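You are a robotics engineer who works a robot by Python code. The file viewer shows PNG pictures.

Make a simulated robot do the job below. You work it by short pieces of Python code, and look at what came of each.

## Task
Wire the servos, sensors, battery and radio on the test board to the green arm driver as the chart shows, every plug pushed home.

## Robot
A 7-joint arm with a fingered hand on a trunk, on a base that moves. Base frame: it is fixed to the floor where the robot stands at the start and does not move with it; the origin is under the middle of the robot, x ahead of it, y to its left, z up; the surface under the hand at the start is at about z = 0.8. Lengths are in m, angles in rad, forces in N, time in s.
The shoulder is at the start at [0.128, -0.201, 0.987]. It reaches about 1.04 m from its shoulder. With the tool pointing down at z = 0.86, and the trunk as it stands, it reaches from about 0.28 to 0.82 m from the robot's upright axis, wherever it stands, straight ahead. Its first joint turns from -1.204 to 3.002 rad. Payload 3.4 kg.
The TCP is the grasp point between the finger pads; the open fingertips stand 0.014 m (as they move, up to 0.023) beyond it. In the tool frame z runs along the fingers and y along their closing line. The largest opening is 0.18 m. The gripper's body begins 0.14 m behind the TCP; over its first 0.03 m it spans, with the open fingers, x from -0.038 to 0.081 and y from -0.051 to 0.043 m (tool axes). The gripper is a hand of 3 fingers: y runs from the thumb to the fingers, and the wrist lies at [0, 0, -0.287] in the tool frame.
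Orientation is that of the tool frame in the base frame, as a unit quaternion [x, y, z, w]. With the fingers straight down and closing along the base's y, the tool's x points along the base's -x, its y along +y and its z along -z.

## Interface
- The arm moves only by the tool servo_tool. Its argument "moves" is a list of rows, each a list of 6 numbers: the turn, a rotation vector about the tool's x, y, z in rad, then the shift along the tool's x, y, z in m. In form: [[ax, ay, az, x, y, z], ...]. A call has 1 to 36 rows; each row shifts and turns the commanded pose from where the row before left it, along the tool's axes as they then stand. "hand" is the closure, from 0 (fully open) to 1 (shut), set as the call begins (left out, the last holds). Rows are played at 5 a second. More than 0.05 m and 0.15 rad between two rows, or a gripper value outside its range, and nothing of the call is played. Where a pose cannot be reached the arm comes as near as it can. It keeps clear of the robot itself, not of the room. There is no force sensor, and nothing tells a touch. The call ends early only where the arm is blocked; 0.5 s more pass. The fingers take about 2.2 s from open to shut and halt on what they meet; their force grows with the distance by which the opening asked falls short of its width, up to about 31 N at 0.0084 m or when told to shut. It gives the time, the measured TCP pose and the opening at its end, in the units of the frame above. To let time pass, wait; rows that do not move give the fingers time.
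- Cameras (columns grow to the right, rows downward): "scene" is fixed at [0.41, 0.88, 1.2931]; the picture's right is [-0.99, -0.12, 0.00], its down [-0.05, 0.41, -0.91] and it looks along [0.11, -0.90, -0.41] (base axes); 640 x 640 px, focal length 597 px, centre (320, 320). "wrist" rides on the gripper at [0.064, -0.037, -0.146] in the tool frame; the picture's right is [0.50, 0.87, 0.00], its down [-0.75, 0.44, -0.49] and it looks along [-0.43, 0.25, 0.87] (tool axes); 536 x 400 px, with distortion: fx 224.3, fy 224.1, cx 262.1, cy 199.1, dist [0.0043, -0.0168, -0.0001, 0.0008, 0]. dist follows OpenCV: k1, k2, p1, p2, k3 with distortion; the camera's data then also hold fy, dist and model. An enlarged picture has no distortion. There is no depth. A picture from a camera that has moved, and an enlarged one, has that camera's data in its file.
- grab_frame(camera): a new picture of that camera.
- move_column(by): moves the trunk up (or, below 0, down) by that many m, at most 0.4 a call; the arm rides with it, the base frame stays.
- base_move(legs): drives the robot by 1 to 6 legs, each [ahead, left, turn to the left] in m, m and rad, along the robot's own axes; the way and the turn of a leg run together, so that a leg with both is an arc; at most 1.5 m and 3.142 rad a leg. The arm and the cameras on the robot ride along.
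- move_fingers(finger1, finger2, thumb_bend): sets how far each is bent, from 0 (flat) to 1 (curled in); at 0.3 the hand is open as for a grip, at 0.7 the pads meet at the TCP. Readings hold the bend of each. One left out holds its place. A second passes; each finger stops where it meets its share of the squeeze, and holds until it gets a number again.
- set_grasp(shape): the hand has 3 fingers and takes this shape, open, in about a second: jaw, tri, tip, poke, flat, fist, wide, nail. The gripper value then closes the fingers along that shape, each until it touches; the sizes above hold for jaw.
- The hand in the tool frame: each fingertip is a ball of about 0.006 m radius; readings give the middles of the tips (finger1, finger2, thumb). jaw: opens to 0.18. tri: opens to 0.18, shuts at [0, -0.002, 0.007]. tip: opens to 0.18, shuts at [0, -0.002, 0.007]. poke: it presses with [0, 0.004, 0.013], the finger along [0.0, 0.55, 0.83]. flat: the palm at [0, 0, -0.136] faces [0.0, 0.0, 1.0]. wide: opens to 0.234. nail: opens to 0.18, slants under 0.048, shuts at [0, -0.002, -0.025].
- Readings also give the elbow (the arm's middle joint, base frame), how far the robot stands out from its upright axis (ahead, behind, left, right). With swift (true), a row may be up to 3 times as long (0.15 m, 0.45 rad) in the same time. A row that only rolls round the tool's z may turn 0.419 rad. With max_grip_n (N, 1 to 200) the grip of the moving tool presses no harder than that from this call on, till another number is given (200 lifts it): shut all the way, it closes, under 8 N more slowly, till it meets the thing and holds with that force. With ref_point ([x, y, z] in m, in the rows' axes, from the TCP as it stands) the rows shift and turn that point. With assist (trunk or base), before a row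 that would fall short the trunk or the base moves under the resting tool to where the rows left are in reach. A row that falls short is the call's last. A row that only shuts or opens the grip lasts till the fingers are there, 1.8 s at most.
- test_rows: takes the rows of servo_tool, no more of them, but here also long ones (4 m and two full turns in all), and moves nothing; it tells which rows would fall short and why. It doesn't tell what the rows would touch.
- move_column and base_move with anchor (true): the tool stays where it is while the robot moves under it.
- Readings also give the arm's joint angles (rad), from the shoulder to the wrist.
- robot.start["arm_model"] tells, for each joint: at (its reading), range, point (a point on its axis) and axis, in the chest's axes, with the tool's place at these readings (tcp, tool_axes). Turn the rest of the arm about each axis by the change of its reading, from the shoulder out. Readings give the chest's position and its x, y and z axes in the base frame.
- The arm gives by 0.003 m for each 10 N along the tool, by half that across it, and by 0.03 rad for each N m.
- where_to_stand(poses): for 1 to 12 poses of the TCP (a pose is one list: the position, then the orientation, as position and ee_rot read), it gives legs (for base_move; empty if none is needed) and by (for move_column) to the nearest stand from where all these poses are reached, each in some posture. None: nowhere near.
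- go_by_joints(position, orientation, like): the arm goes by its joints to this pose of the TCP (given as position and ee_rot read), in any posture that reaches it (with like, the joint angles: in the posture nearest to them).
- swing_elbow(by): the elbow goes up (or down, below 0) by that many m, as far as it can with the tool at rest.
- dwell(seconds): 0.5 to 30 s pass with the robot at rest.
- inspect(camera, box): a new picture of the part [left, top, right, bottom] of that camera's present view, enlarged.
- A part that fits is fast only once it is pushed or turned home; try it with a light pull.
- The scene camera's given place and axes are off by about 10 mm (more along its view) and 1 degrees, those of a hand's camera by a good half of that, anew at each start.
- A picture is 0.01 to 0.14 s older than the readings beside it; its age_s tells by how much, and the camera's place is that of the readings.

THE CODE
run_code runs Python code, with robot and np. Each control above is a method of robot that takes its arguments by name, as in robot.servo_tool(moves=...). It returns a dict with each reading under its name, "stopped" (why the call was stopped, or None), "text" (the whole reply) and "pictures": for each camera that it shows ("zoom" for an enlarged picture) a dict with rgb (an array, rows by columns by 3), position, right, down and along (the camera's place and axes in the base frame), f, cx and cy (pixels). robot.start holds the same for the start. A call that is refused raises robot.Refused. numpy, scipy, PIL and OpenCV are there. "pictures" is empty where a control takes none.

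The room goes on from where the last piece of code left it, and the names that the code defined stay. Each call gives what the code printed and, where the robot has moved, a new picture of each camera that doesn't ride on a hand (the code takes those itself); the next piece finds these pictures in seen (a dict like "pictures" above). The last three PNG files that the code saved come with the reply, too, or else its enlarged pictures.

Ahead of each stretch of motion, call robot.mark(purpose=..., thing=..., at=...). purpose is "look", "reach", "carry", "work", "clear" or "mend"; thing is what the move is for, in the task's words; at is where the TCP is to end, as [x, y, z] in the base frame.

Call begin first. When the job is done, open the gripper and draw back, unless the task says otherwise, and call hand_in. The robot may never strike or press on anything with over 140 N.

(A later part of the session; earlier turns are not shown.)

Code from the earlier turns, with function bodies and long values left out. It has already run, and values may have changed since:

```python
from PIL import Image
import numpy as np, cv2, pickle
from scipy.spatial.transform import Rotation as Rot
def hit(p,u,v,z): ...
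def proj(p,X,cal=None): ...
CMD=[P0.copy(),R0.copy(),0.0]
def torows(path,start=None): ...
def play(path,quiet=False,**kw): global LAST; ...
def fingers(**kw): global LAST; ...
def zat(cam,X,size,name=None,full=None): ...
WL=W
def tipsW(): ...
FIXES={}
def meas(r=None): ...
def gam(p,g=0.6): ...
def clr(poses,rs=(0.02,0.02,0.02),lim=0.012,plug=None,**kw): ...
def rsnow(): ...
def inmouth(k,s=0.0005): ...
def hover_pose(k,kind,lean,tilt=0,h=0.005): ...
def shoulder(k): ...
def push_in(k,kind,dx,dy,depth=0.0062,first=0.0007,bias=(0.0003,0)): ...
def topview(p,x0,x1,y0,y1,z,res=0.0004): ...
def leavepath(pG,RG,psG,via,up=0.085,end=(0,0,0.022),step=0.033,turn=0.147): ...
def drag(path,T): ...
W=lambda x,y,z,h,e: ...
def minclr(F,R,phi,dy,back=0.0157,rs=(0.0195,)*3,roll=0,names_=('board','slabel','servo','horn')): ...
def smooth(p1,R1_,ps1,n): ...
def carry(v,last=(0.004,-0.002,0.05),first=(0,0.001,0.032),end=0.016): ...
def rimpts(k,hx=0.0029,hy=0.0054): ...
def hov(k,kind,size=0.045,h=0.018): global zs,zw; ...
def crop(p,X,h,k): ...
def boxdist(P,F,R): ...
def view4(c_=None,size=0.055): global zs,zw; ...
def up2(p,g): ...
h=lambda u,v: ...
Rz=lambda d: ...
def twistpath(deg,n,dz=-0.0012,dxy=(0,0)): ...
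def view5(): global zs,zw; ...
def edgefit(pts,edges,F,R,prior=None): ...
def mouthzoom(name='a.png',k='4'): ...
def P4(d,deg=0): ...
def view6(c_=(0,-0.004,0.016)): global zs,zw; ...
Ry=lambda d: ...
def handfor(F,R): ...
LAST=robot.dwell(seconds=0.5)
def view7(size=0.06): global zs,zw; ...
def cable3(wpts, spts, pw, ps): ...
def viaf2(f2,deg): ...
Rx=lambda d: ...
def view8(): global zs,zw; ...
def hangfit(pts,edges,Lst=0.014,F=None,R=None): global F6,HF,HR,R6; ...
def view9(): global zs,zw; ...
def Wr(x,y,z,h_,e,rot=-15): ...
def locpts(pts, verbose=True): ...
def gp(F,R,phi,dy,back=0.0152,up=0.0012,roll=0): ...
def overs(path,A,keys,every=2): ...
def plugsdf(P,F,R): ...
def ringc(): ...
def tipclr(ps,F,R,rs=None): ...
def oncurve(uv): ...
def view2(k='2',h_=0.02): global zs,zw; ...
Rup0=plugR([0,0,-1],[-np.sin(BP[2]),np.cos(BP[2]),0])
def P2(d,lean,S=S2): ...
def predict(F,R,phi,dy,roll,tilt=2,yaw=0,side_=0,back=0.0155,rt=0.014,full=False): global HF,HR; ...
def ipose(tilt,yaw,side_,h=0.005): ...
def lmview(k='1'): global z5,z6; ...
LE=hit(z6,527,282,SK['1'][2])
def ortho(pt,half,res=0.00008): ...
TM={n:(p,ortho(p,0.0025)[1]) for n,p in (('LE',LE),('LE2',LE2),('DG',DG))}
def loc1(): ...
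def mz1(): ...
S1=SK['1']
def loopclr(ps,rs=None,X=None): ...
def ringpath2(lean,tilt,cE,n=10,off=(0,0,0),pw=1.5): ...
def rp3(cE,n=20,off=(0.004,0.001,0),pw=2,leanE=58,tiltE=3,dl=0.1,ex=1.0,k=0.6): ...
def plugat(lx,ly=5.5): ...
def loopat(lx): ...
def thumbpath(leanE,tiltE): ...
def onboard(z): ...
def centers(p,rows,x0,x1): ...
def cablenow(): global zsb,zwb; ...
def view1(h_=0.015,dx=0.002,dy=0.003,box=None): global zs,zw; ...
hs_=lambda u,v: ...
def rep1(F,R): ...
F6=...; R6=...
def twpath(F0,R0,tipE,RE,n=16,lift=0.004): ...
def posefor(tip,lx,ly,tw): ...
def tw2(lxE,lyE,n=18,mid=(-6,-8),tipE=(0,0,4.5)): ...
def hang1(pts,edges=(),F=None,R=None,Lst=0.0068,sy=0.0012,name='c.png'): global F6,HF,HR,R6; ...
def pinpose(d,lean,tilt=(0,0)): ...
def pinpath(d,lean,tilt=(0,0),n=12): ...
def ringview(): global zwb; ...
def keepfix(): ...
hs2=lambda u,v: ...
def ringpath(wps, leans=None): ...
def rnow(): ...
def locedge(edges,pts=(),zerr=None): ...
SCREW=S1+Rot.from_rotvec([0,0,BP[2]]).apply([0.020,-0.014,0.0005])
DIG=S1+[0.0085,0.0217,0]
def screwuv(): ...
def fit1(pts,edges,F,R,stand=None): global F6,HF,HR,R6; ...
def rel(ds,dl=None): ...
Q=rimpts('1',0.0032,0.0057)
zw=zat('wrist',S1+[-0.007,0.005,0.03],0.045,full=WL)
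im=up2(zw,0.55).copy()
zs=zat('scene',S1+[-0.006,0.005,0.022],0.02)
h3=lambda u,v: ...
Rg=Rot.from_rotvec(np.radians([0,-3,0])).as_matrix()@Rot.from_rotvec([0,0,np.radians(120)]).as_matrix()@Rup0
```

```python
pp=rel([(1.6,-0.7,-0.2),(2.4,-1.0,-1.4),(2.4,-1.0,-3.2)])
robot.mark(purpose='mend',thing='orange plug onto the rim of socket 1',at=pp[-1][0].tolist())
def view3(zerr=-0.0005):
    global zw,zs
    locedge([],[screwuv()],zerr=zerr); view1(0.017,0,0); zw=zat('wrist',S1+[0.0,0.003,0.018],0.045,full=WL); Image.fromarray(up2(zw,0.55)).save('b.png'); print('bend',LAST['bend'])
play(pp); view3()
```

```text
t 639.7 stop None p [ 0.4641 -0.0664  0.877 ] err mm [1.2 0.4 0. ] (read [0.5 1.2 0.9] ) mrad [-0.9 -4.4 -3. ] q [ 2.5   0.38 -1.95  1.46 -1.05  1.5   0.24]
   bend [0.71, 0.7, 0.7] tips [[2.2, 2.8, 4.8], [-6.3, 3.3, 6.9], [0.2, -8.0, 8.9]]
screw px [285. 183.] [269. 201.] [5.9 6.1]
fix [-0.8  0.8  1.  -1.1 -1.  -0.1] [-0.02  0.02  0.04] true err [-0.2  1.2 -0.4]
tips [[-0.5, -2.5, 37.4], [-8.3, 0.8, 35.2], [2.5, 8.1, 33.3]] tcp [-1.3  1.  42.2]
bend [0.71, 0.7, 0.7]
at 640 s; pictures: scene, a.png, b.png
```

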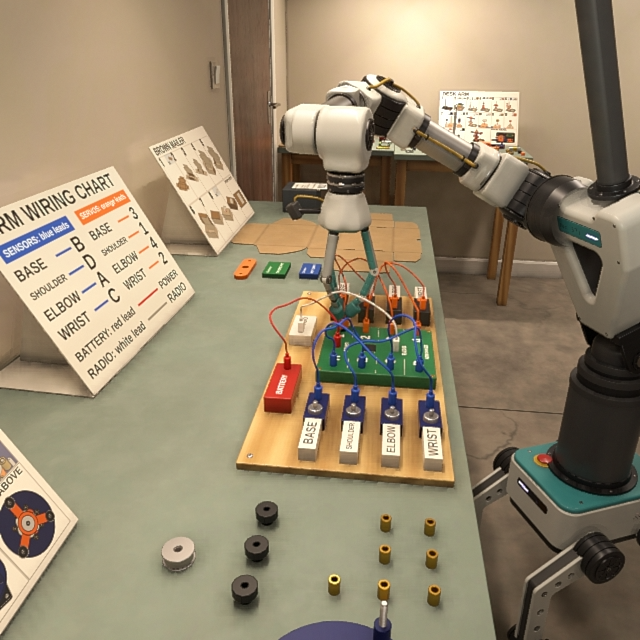

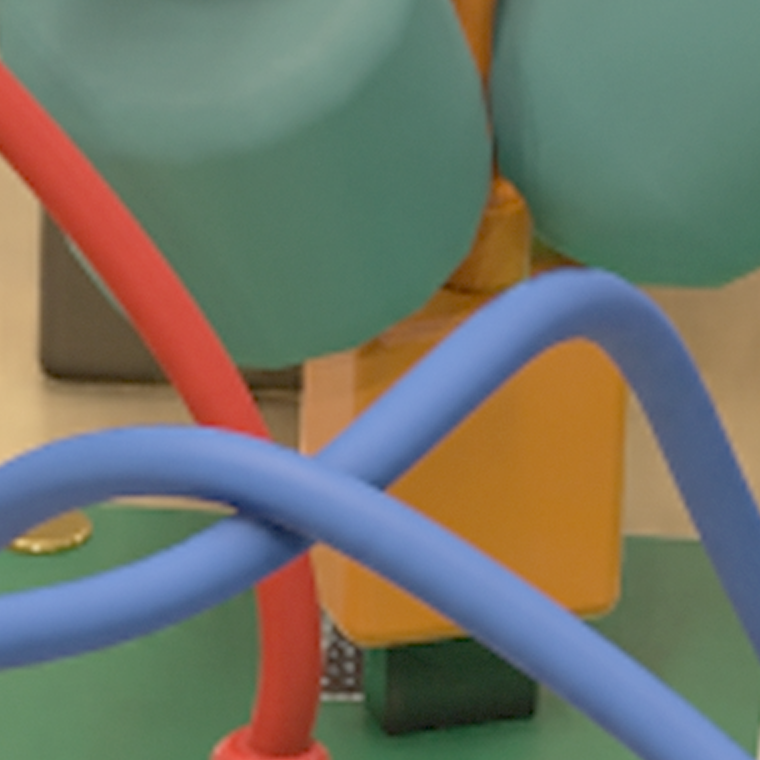

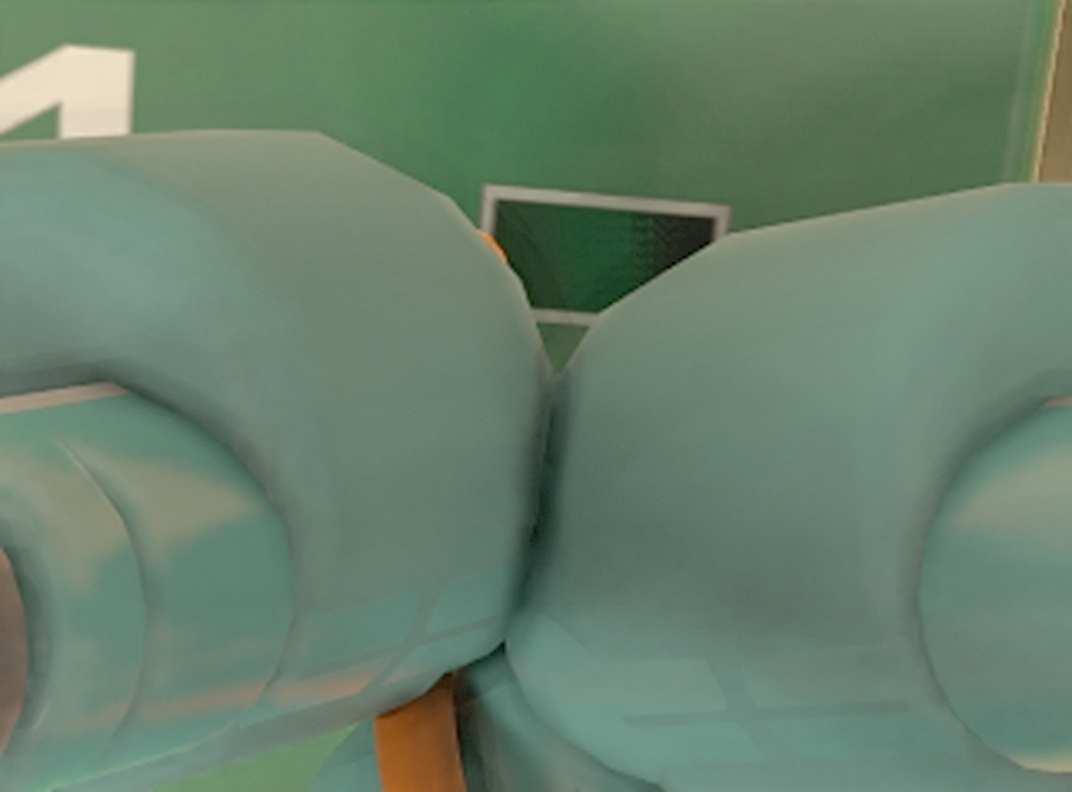

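```python
Q=rimpts('1',0.0032,0.0057)
locedge([],[(zw,Q[1],h(484,184)),(zw,Q[2],h(731,206)),screwuv(),(zw,DIG,h(133,52))]); print(np.round((tipsW()-S1)*1e3,1))
print([np.round((hit(zs,*hs_(*uv),S1[2])-S1)*1e3,1).tolist() for uv in [(388,731),(535,715),(367,706),(428,703),(441,612)]])
fit1([('w','fb1',h(490,234)),('s','ft1',hs_(355,642)),('s','ft2',hs_(615,610)),('s','nt1',hs_(389,729)),('s','nt2',hs_(533,713)),('s','nb1',hs_(369,705))],
     [('w',[0,0,-0.026],[0,0,-0.034],h(417,700)),('w',[0,0,-0.026],[0,0,-0.034],h(416,690)),('s','rt2','ft2',hs_(623,420)),('s','rb1','fb1',hs_(305,380)),('s','rt1','ft1',hs_(358,400)),('s','rt1','rt2',hs_(420,333))],F6+[0.0024,0,-0.002],R6,stand=0)
```

```text
screw px [272. 196.] [272. 196.] [5.8 6. ]
fix [-0.8  0.8  0.8 -1.  -1.2  0.1] [-0.05 -0.02 -0.07 -0.07  0.02  0.08  0.08  0.03] true err [-0.1  1.3 -0.3]
[[-0.4 -2.4 37.5]
 [-8.3  0.9 35.3]
 [ 2.6  8.2 33.4]]
[[-1.4, 9.2, 0.0], [-9.2, 6.4, 0.0], [-0.0, 6.3, 0.0], [-3.3, 5.5, 0.0], [-3.3, -6.1, 0.0]]
res [ 0.1 -0.2 -0.2 -0.3  0.1 -0.6 -0.1  0.5  0.2  0.2 -0.2  0.1 -0.2 -0.1  0.2  0.1  0.3  1.  -0. ]
front [-4.7  5.8  7.2] tongue [-4.5  5.3 -0.3] top leans [-1.4  3.6] twist 115.6 boot [-5.4  7.4 33.2]
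  corners [[0.4, 5.3, -0.1], [-1.2, 9.0, -0.4], [-7.8, 1.6, -0.1], [-9.4, 5.3, -0.4]]
tips in plug [[-0.5, -11.3, -29.6], [5.3, -4.9, -27.8], [-7.5, -2.6, -26.1]] ringc in plug [ -1.2  -4.6 -27.9]
at 640 s; pictures: a.png
```

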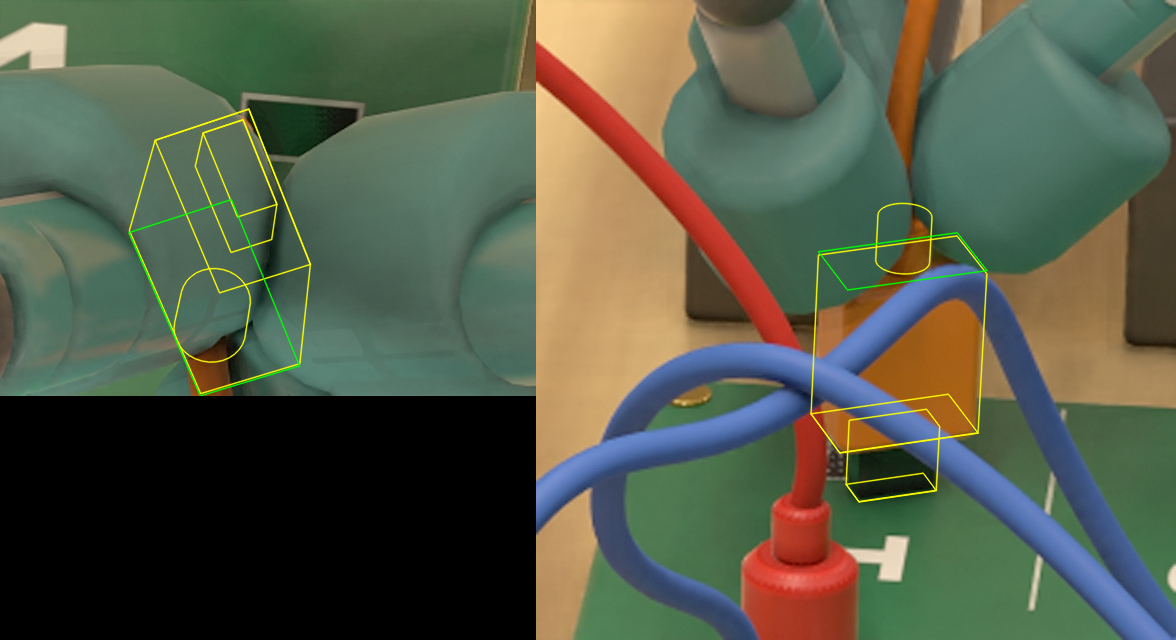

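```python
def spinpath(piv,deg,n,dz=0,shift=(0,0,0)):
    P,Rt=meas(); c=CMD[0]+(S1+np.array(piv)*1e-3-P); out=[]
    for t in np.arange(1,n+1)/n:
        s=t-0.5*np.sin(2*np.pi*t)/(2*np.pi); D=Rot.from_rotvec([0,0,np.radians(deg)*s]).as_matrix()
        out.append((c+D@(CMD[0]-c)+[0,0,dz*1e-3]+np.array(shift)*1e-3*s,D@CMD[1],CMD[2]+np.radians(deg)*s))
    return out
pp=rel([(0,0,-1.3)])+spinpath((-0.9,8.3,0),64,12,dz=-1.3)
rows=np.array(torows(pp)); print(np.linalg.norm(rows[:,:3],axis=1).max(),robot.test_rows(moves=rows.tolist())['text'].split('\nfingertips')[0],clr(pp,rs=rsnow()))
assert np.linalg.norm(rows[:,:3],axis=1).max()<0.149
robot.mark(purpose='mend',thing='orange plug turned in line with socket 1',at=pp[-1][0].tolist())
play(pp); view1(0.017,0,0); Image.fromarray(cv2.resize(gam(WL,0.7)['rgb'],None,fx=2,fy=2,interpolation=cv2.INTER_CUBIC)).save('c.png')
```

```text
0.13752867121747547 every row is in reach {'lead white': (-7.0, 'f2.1', 10), 'lead o1': (-5.6, 'f1.2', 7), 'lead o3': (8.8, 'f1.2', 3), 'lead o4': (5.8, 'f1.1', 1)}
t 642.7 stop None p [ 0.4693 -0.0647  0.8754] err mm [-0.2 -1.7 -0.3] (read [-0.4 -0.8 -0.4] ) mrad [-4.6 -2.4 -5.7] q [ 2.35  0.39 -1.79  1.42 -1.18  1.59 -0.85]
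   bend [0.71, 0.71, 0.7] tips [[3.9, 3.5, 5.9], [-5.1, 1.4, 5.7], [0.4, -7.6, 8.2]]
tips [[10.6, 1.4, 35.0], [2.2, -2.4, 35.2], [1.0, 8.1, 32.7]] tcp [ 5.3  1.9 40.9]
at 643 s; pictures: scene, a.png, b.png, c.png
```

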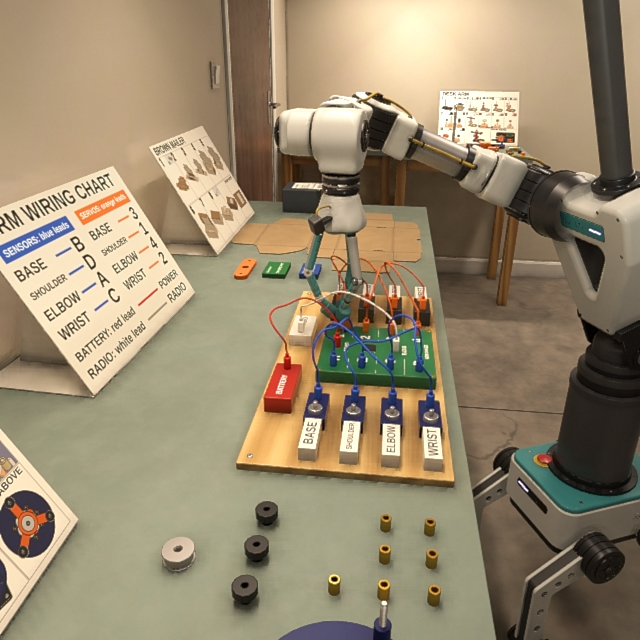

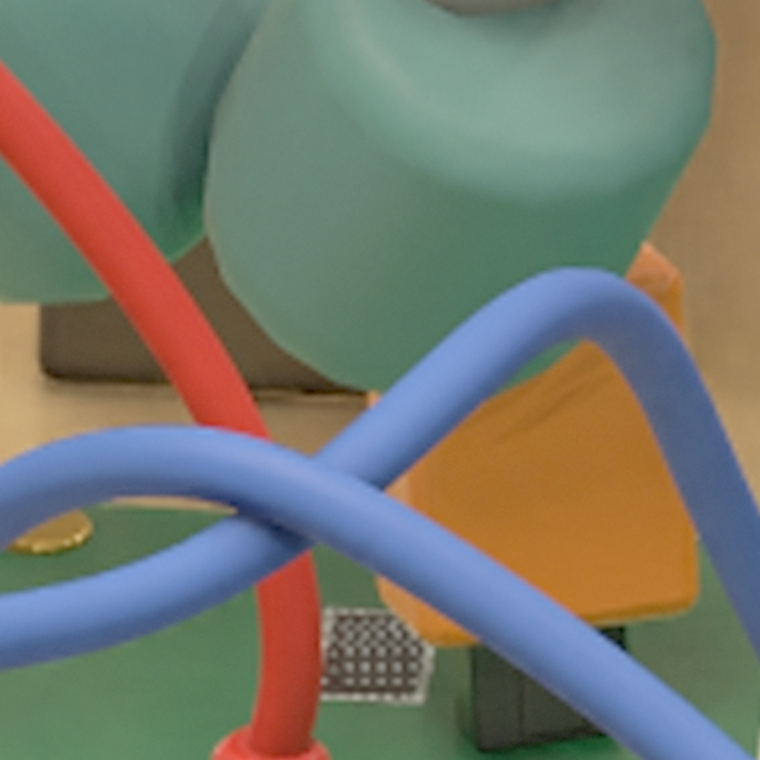

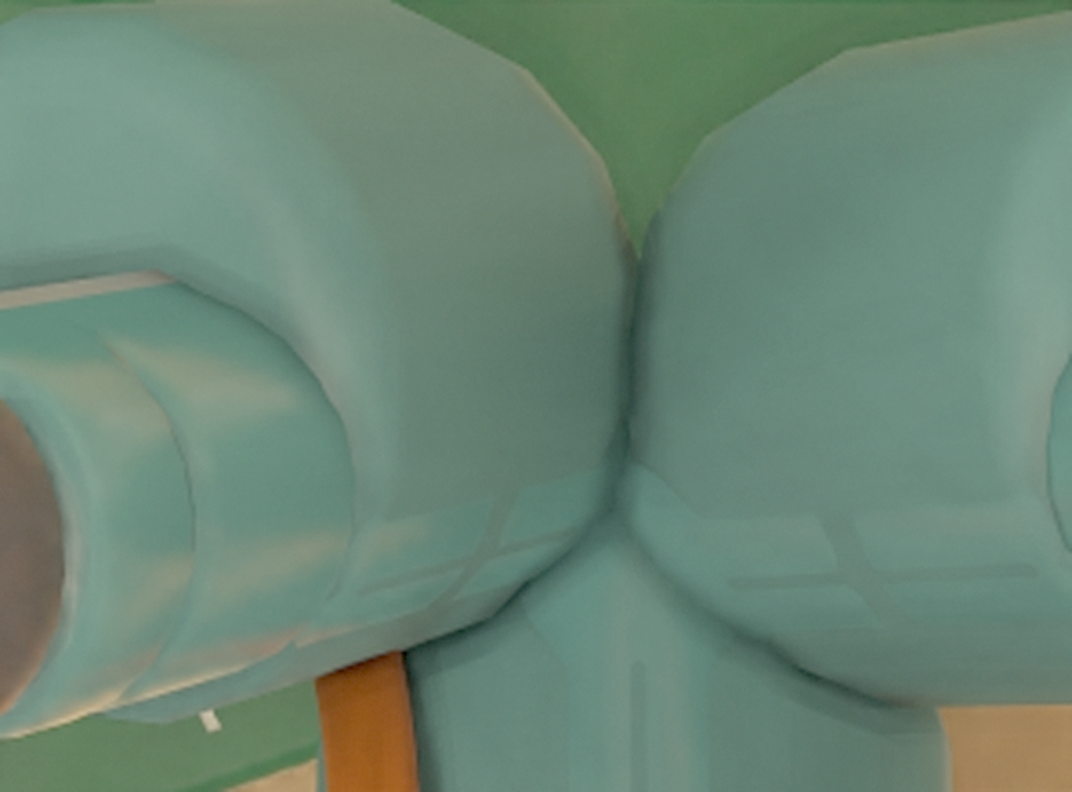

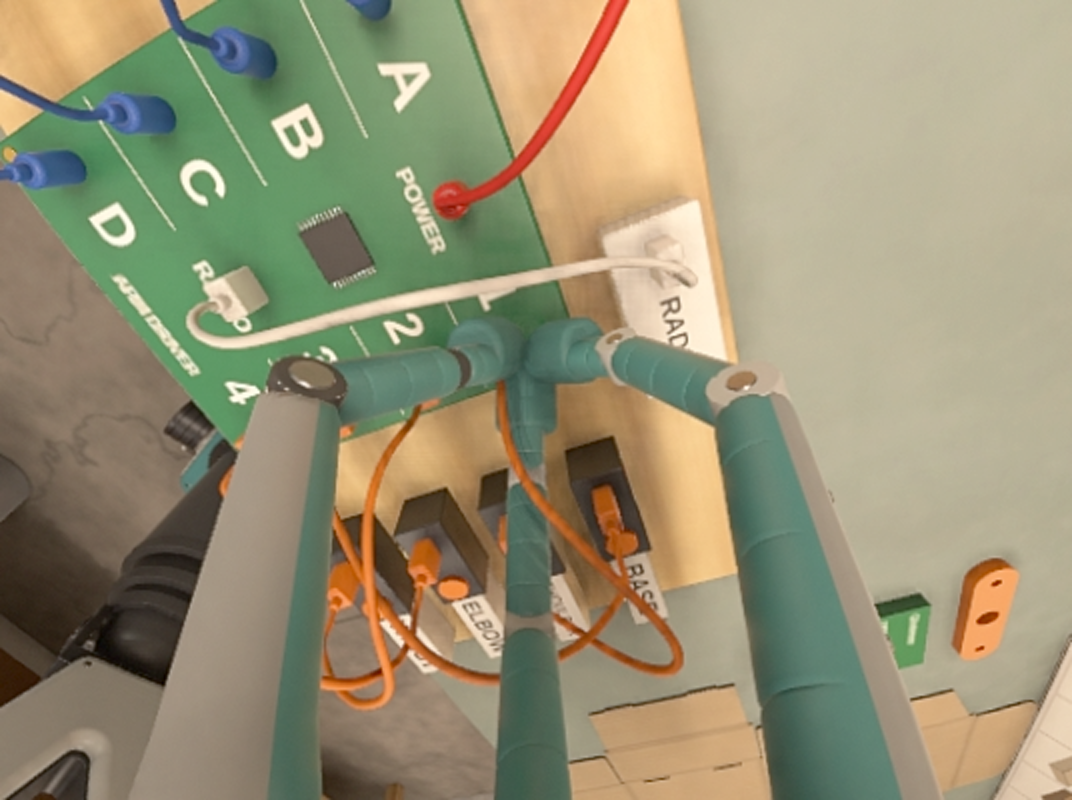

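```python
zb=zat('wrist',S1+[-0.004,0.008,0.0],0.10,full=WL); im=up2(zb,0.6).copy()
for X in list(rimpts('1',0.0032,0.0057))+[p for p,t in TM.values()]+[DIG,SCREW]:
    u,v=proj(zb,X)*2; cv2.circle(im,(int(u),int(v)),3,(255,0,0),-1)
for X,c in zip(tipsW(),[(255,0,0),(0,255,0),(0,0,255)]):
    u,v=proj(zb,X)*2; cv2.circle(im,(int(u),int(v)),5,c,1)
Image.fromarray(im).save('b.png')
Image.fromarray(gam(zat('scene',S1+[0,-0.02,0.07],0.16),0.7)['rgb']).save('c.png')
zs=zat('scene',S1+[-0.006,0.005,0.022],0.02); Image.fromarray(up2(zs,0.55)[160:1120,160:1120]).save('a.png')
```

```text
at 643 s; pictures: b.png, c.png, a.png
```

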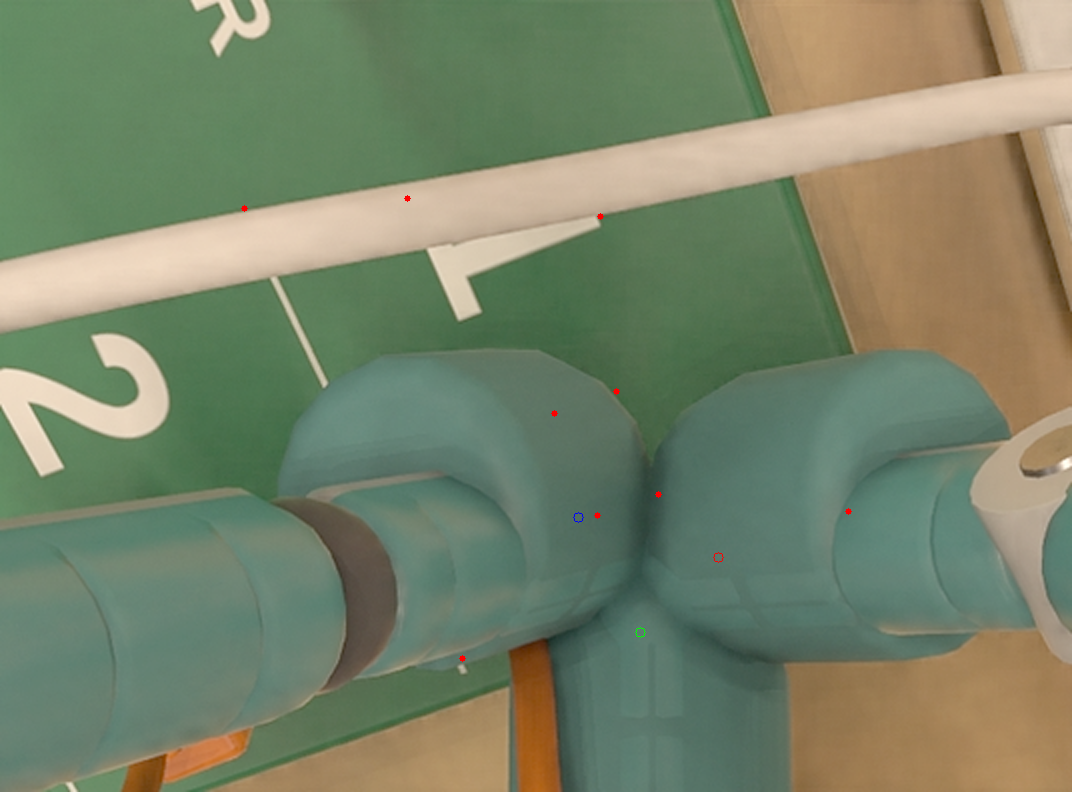

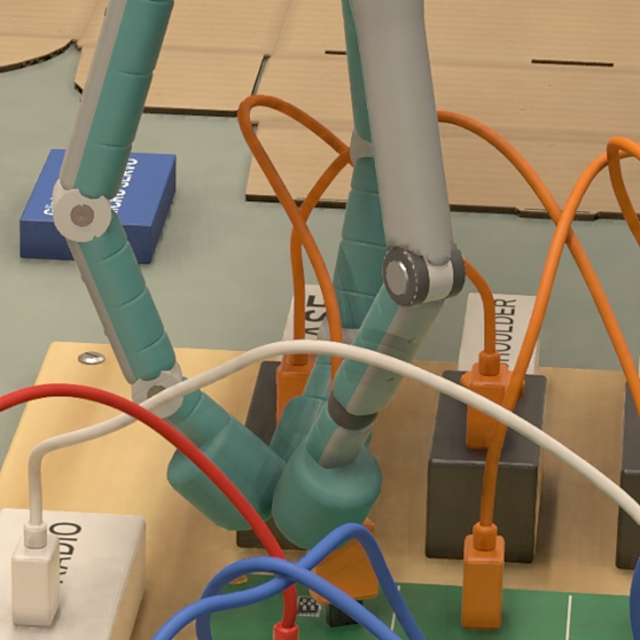

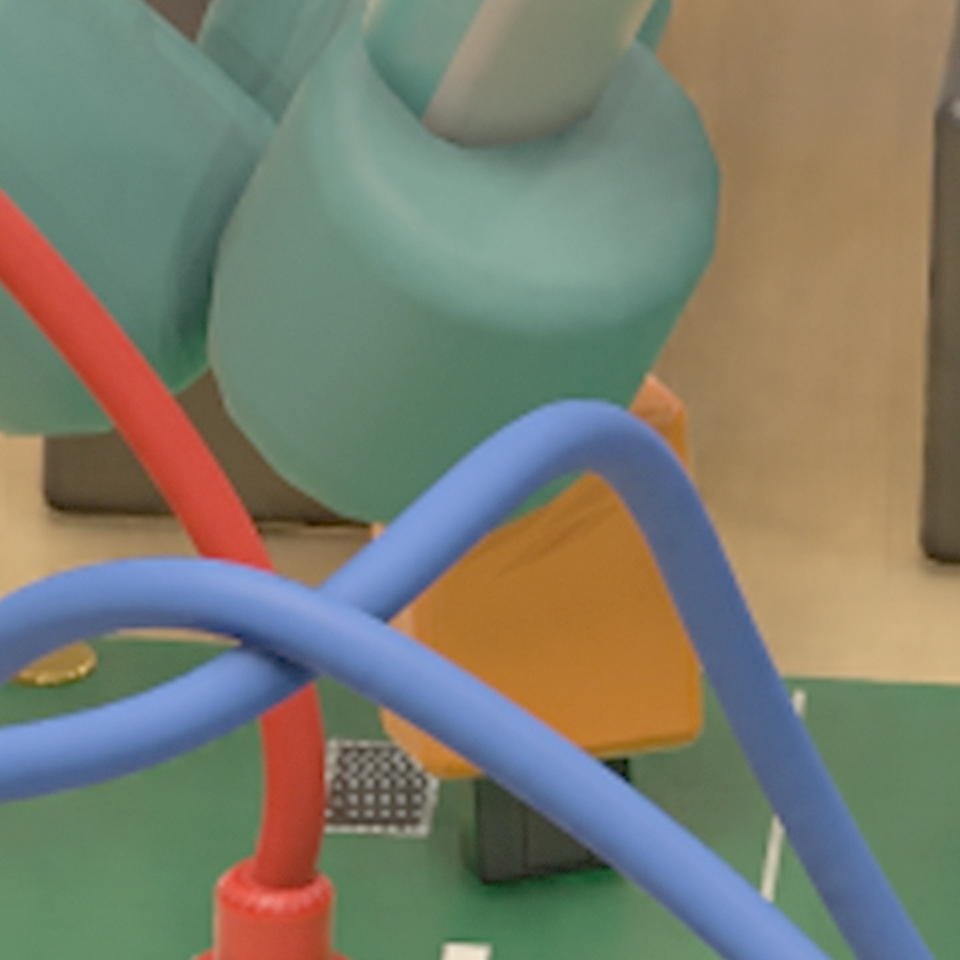

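```python
locedge([],[(zb,LE,h(464,673)),(zb,DIG,h(600,225))],zerr=-0.0005); print(np.round((tipsW()-S1)*1e3,1)); zw=zb
print([np.round((hit(zb,*h(531,648),S1[2]+z)-S1)*1e3,1).tolist() for z in (0.036,0.040,0.044,0.048)])
Rg=Rot.from_rotvec(np.radians([6,3,0])).as_matrix()@Rot.from_rotvec([0,0,np.radians(115)]).as_matrix()@Rup0
fit1([('s','ft1',h3(437,776)),('s','ft2',h3(698,736)),('s','fb1',h3(385,722)),('s','rt2',h3(683,410)),('s','rb2',h3(648,378)),('s','nt1',h3(484,881))],
     [('w',[0,0,-0.026],[0,0,-0.034],h(531,648)),('s','rb1','fb1',h3(374,530)),('s','rt1','ft1',h3(420,620)),('s','nt1','nt2',h3(600,868)),('s',[0.0043,0.0018,0.0],[0.0043,0.0018,0.0078],h3(629,770))],S1+[-0.009,0.006,0.0075],Rg,stand=0)
```

```text
fix [ 0.  -0.6  0.1  2.2 -0.5  2.2] [-0.08 -0.32  0.08  0.27 -0.15] true err [ 0.  -0.9 -0.9]
[[10.8  2.2 34.5]
 [ 2.4 -1.6 34.7]
 [ 1.3  8.9 32.1]]
[[-6.1, 1.2, 36.0], [-5.2, 3.0, 40.0], [-4.2, 4.9, 44.0], [-3.2, 6.7, 48.0]]
res [-0.6 -0.4  0.1 -0.2  0.2  0.3 -0.1 -1.1 -0.4 -1.4 -0.   0.6 -1.4  0.1 -0.2 -0.5  0.1 -0. ]
front [-9.3  7.8  7.4] tongue [-10.    8.9  -0. ] top leans [ 5.1 -8.3] twist 109.7 boot [-7.   4.1 33. ]
  corners [[-5.1, 8.5, -0.5], [-6.3, 12.2, 0.2], [-13.7, 5.6, -0.2], [-14.9, 9.4, 0.5]]
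tips in plug [[-16.3, -6.9, -29.3], [-7.1, -7.9, -29.3], [-9.5, 1.8, -25.2]] ringc in plug [-11.3  -3.6 -27.8]
at 643 s; pictures: a.png
```

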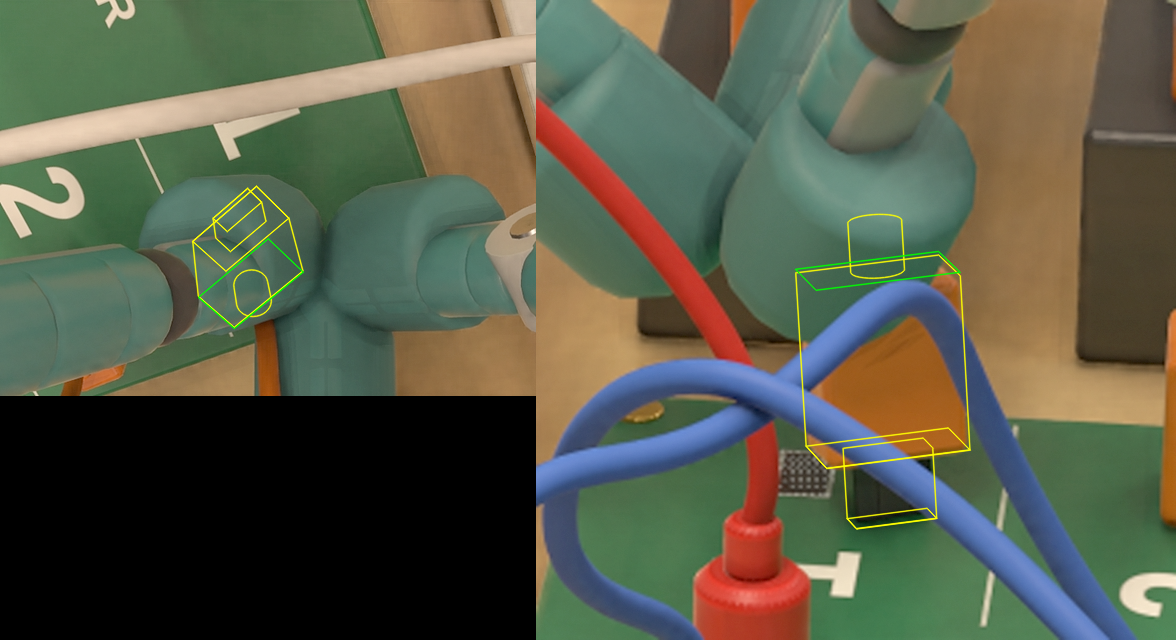

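```python
pp=spinpath((-5.5,2.8,0),-28,6,dz=0.7,shift=(2.5,0,0))
rows=np.array(torows(pp)); assert np.linalg.norm(rows[:,:3],axis=1).max()<0.149
robot.mark(purpose='mend',thing='orange lead above its plug at socket 1',at=pp[-1][0].tolist())
play(pp); view3(-0.0008); ringview()
```

```text
t 644.4 stop None p [ 0.4722 -0.068   0.8757] err mm [ 1.6  0.2 -0.6] (read [ 1.8  0.2 -0.8] ) mrad [-3.5 -0.4  3.5] q [ 2.38  0.39 -1.82  1.42 -1.16  1.57 -0.38]
   bend [0.71, 0.71, 0.7] tips [[3.9, 3.5, 5.9], [-5.1, 1.4, 5.7], [0.4, -7.6, 8.2]]
screw px [401. 132.] [266. 193.] [22.2 27. ]
fix [-7.4  3.1  2.1 -4.2 -9.4 -1. ] [-0.16  0.07  0.04] true err [-7.5  4.2 -0.7]
tips [[3.6, -0.2, 35.3], [-5.7, 0.3, 35.6], [-1.8, 10.2, 33.1]] tcp [-0.8  2.6 41.3]
bend [0.71, 0.71, 0.7]
at 644 s; pictures: scene, a.png, b.png, c.png
```

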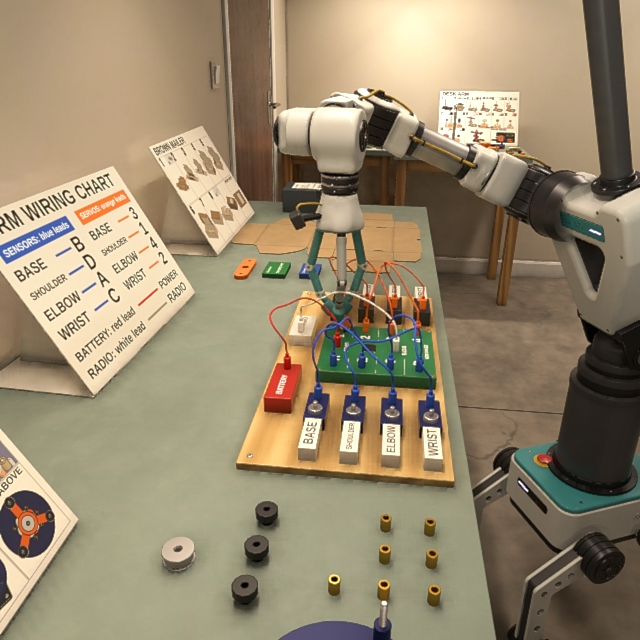

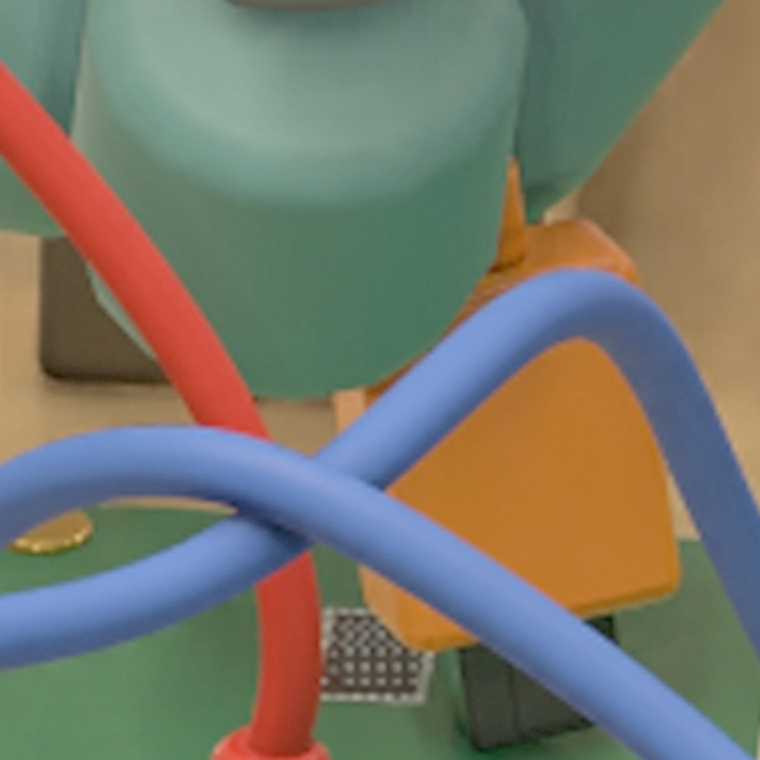

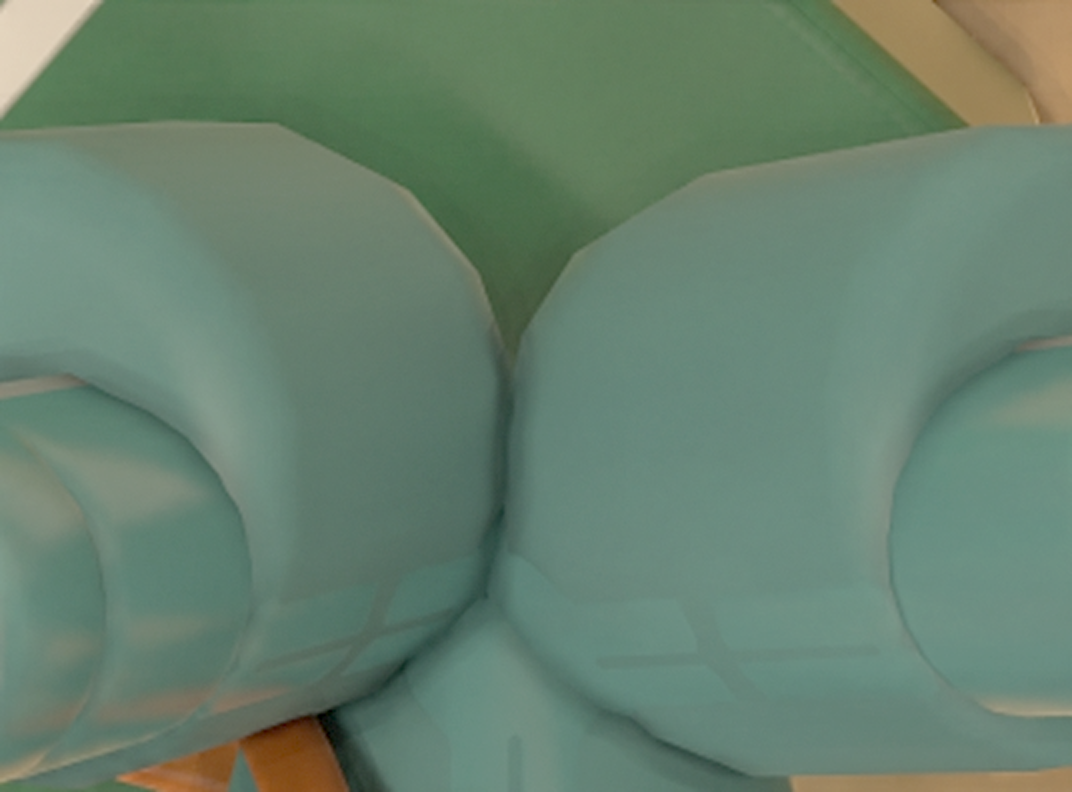

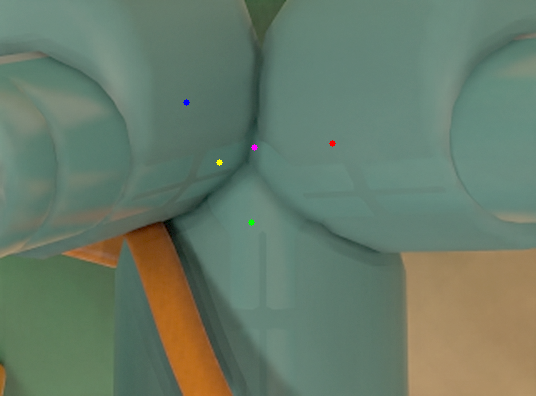

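```python
FIXES.pop(tuple(np.round(WL['position'],4)),None)
fingers(finger1=0.70,finger2=0.70,thumb_bend=0.687); view1(0.017,0,0); ringview(); print(LAST['bend'])
```

```text
t 645.3 stop None p [ 0.4723 -0.0681  0.8757] err mm [ 1.6  0.  -0.6] (read [ 1.8  0.  -0.7] ) mrad [-3.8 -0.6  3.8] q [ 2.38  0.39 -1.82  1.42 -1.16  1.57 -0.38]
   bend [0.7, 0.7, 0.68] tips [[6.3, 3.2, 7.8], [-6.1, 2.8, 6.6], [0.2, -10.7, 6.4]]
tips [[15.1, -3.7, 33.5], [2.8, -5.5, 34.7], [6.6, 9.0, 34.9]] tcp [ 8.3 -1.6 41.3]
[0.7, 0.7, 0.68]
at 645 s; pictures: scene, a.png, b.png, c.png
```

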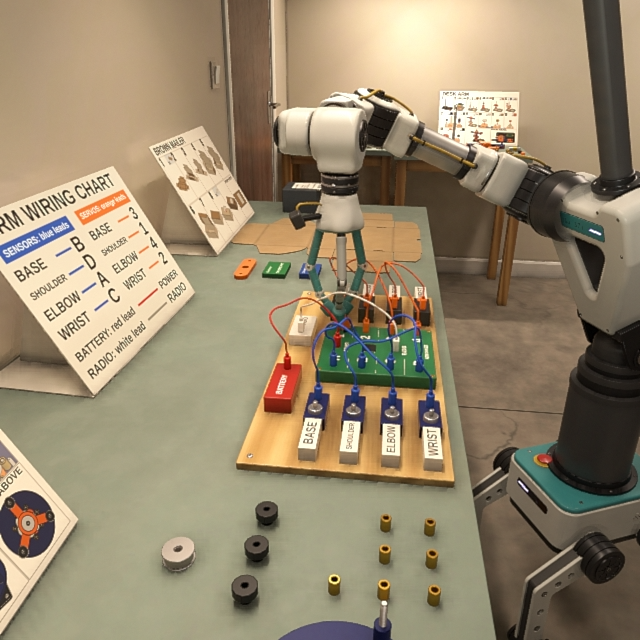

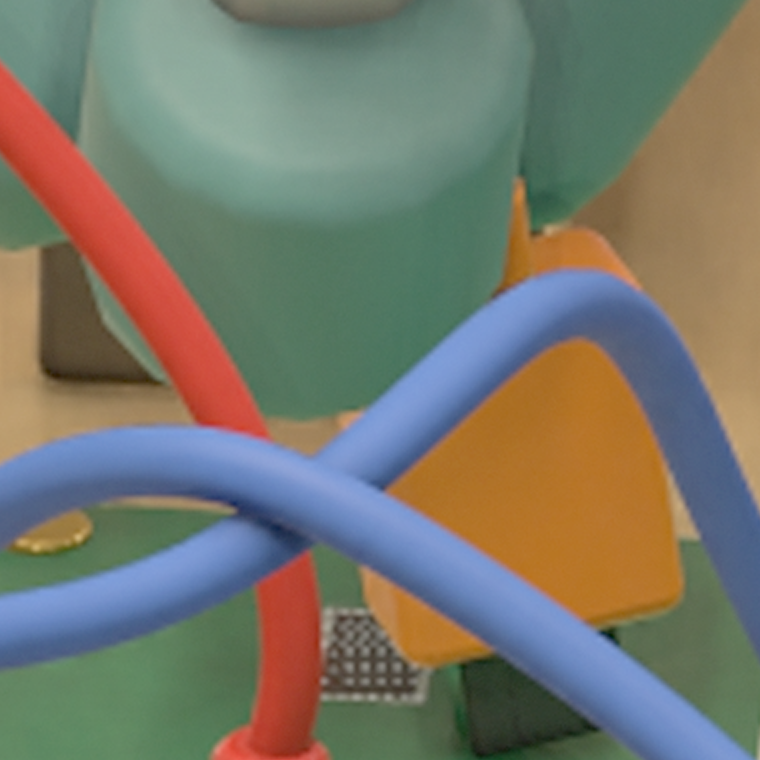

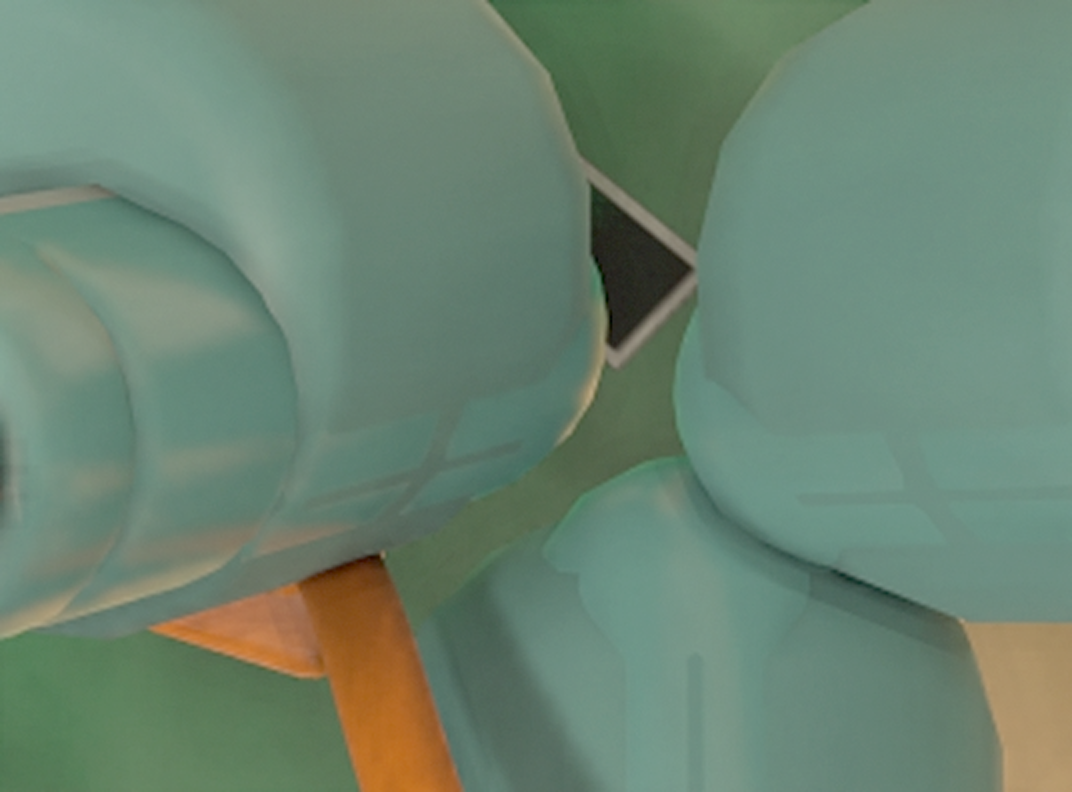

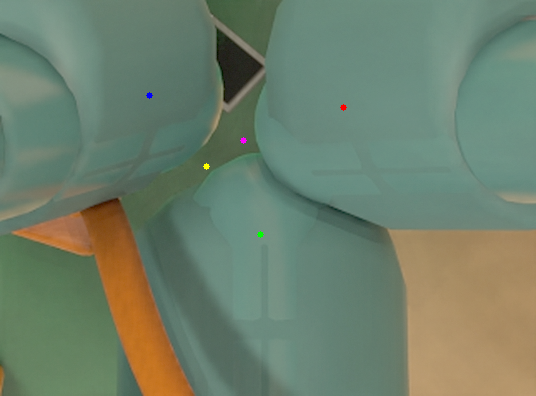

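```python
Q=rimpts('1',0.0032,0.0057); print(np.round(proj(zw,Q)*2))
locedge([(zw,Q[1],Q[2],h(585,160))],[(zw,Q[3],h(615,368))],zerr=-0.0007); print(np.round((tipsW()-S1)*1e3,1)); rnow()
Rg=Rot.from_rotvec(np.radians([3,12,0])).as_matrix()@Rot.from_rotvec([0,0,np.radians(113)]).as_matrix()@Rup0
fit1([('s','ft1',hs_(420,662)),('s','ft2',hs_(678,598)),('s','fb1',hs_(373,612)),('s','rb2',hs_(595,232)),('s','nt1',hs_(479,753)),('w','rb2',h(316,672))],
     [('w',[0,0,-0.026],[0,0,-0.034],h(342,570)),('w','rt2','rb2',h(170,630)),('s','rt2','ft2',hs_(668,480)),('s','rb1','fb1',hs_(342,420)),('s','nt1','nt2',hs_(580,730)),('s',[0.0043,0.0018,0.0],[0.0043,0.0018,0.0078],hs_(618,640))],S1+[-0.009,0.008,0.0075],Rg,stand=0)
```

```text
[[390. 207.]
 [486. 102.]
 [685. 265.]
 [588. 366.]]
fix [-0.9 -0.   0.1  0.1 -1.2 -0.2] [-0.05  0.01 -0.04 -0.  ] true err [ 0.9  0.9 -0.7]
[[14.3 -2.8 33.5]
 [ 2.1 -4.6 34.7]
 [ 5.9  9.8 34.8]]
ringc [ 7.4  1.7 34.3]
res [-0.8 -0.2  0.1 -0.1  0.2 -0.1 -0.3 -0.8  0.2  0.9  0.2  0.4 -0.4  0.1 -0.4 -0.  -0.9  0.1  0. ]
front [-8.9 10.   8.1] tongue [-10.3  10.4   0.8] top leans [11.3 -3.6] twist 107.2 boot [-3.8  8.3 33.6]
  corners [[-5.6, 9.7, -0.2], [-6.6, 13.6, 0.2], [-14.1, 7.3, 1.3], [-15.1, 11.1, 1.8]]
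tips in plug [[-14.2, -15.2, -30.2], [-1.9, -13.7, -29.0], [-9.3, -0.8, -29.0]] ringc in plug [ -8.7  -9.1 -29.4]
at 645 s; pictures: a.png
```

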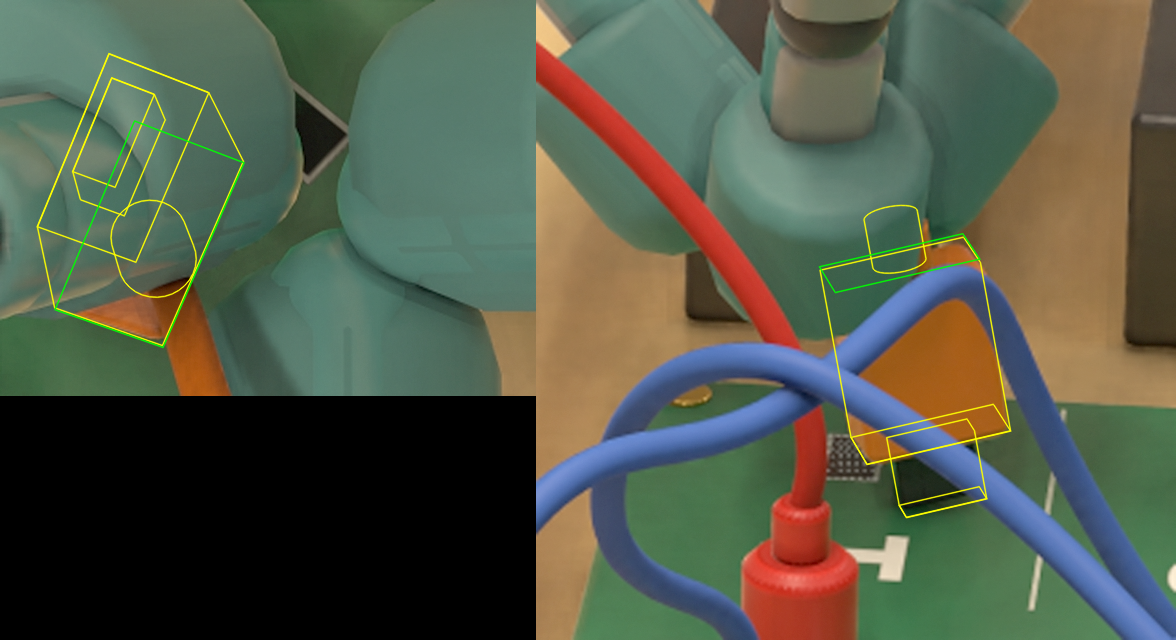

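```python
fingers(finger1=0.704,finger2=0.688)
T=np.array(LAST['fingertips']); print([round(np.linalg.norm(T[i]-T[j])*1e3,1) for i,j in ((0,1),(0,2),(1,2))])
pp=rel([(-0.5,1.2,2.0),(-2.8,3.6,4.2),(-6.5,5.6,5.2),(-10.5,6.8,5.4),(-13,7.6,5.4)])
robot.mark(purpose='mend',thing='orange lead above its plug at socket 1',at=pp[-1][0].tolist())
if np.linalg.norm(T[1]-T[2])>0.0159: play(pp)
view1(0.017,0,0); ringview()
```

```text
t 646.3 stop None p [ 0.4722 -0.0681  0.8757] err mm [ 1.5  0.  -0.6] (read [ 1.8  0.  -0.8] ) mrad [-3.8 -0.6  3.9] q [ 2.38  0.39 -1.82  1.42 -1.16  1.57 -0.38]
   bend [0.7, 0.68, 0.68] tips [[4.9, 2.9, 6.6], [-9.0, 5.0, 7.0], [0.2, -10.7, 6.4]]
[np.float64(14.1), np.float64(14.4), np.float64(18.2)]
t 647.7 stop None p [ 0.4585 -0.0597  0.8808] err mm [ 0.8  0.9 -1. ] (read [1.3 0.2 0.3] ) mrad [-3.  -1.   3.3] q [ 2.38  0.38 -1.81  1.44 -1.14  1.58 -0.35]
   bend [0.7, 0.68, 0.68] tips [[4.9, 2.9, 6.6], [-9.0, 5.0, 7.0], [0.2, -10.7, 6.4]]
tips [[-0.1, 4.8, 39.8], [-13.4, 0.3, 39.4], [-7.2, 17.4, 39.9]] tcp [-5.5  6.9 46.4]
at 648 s; pictures: scene, a.png, b.png, c.png
```

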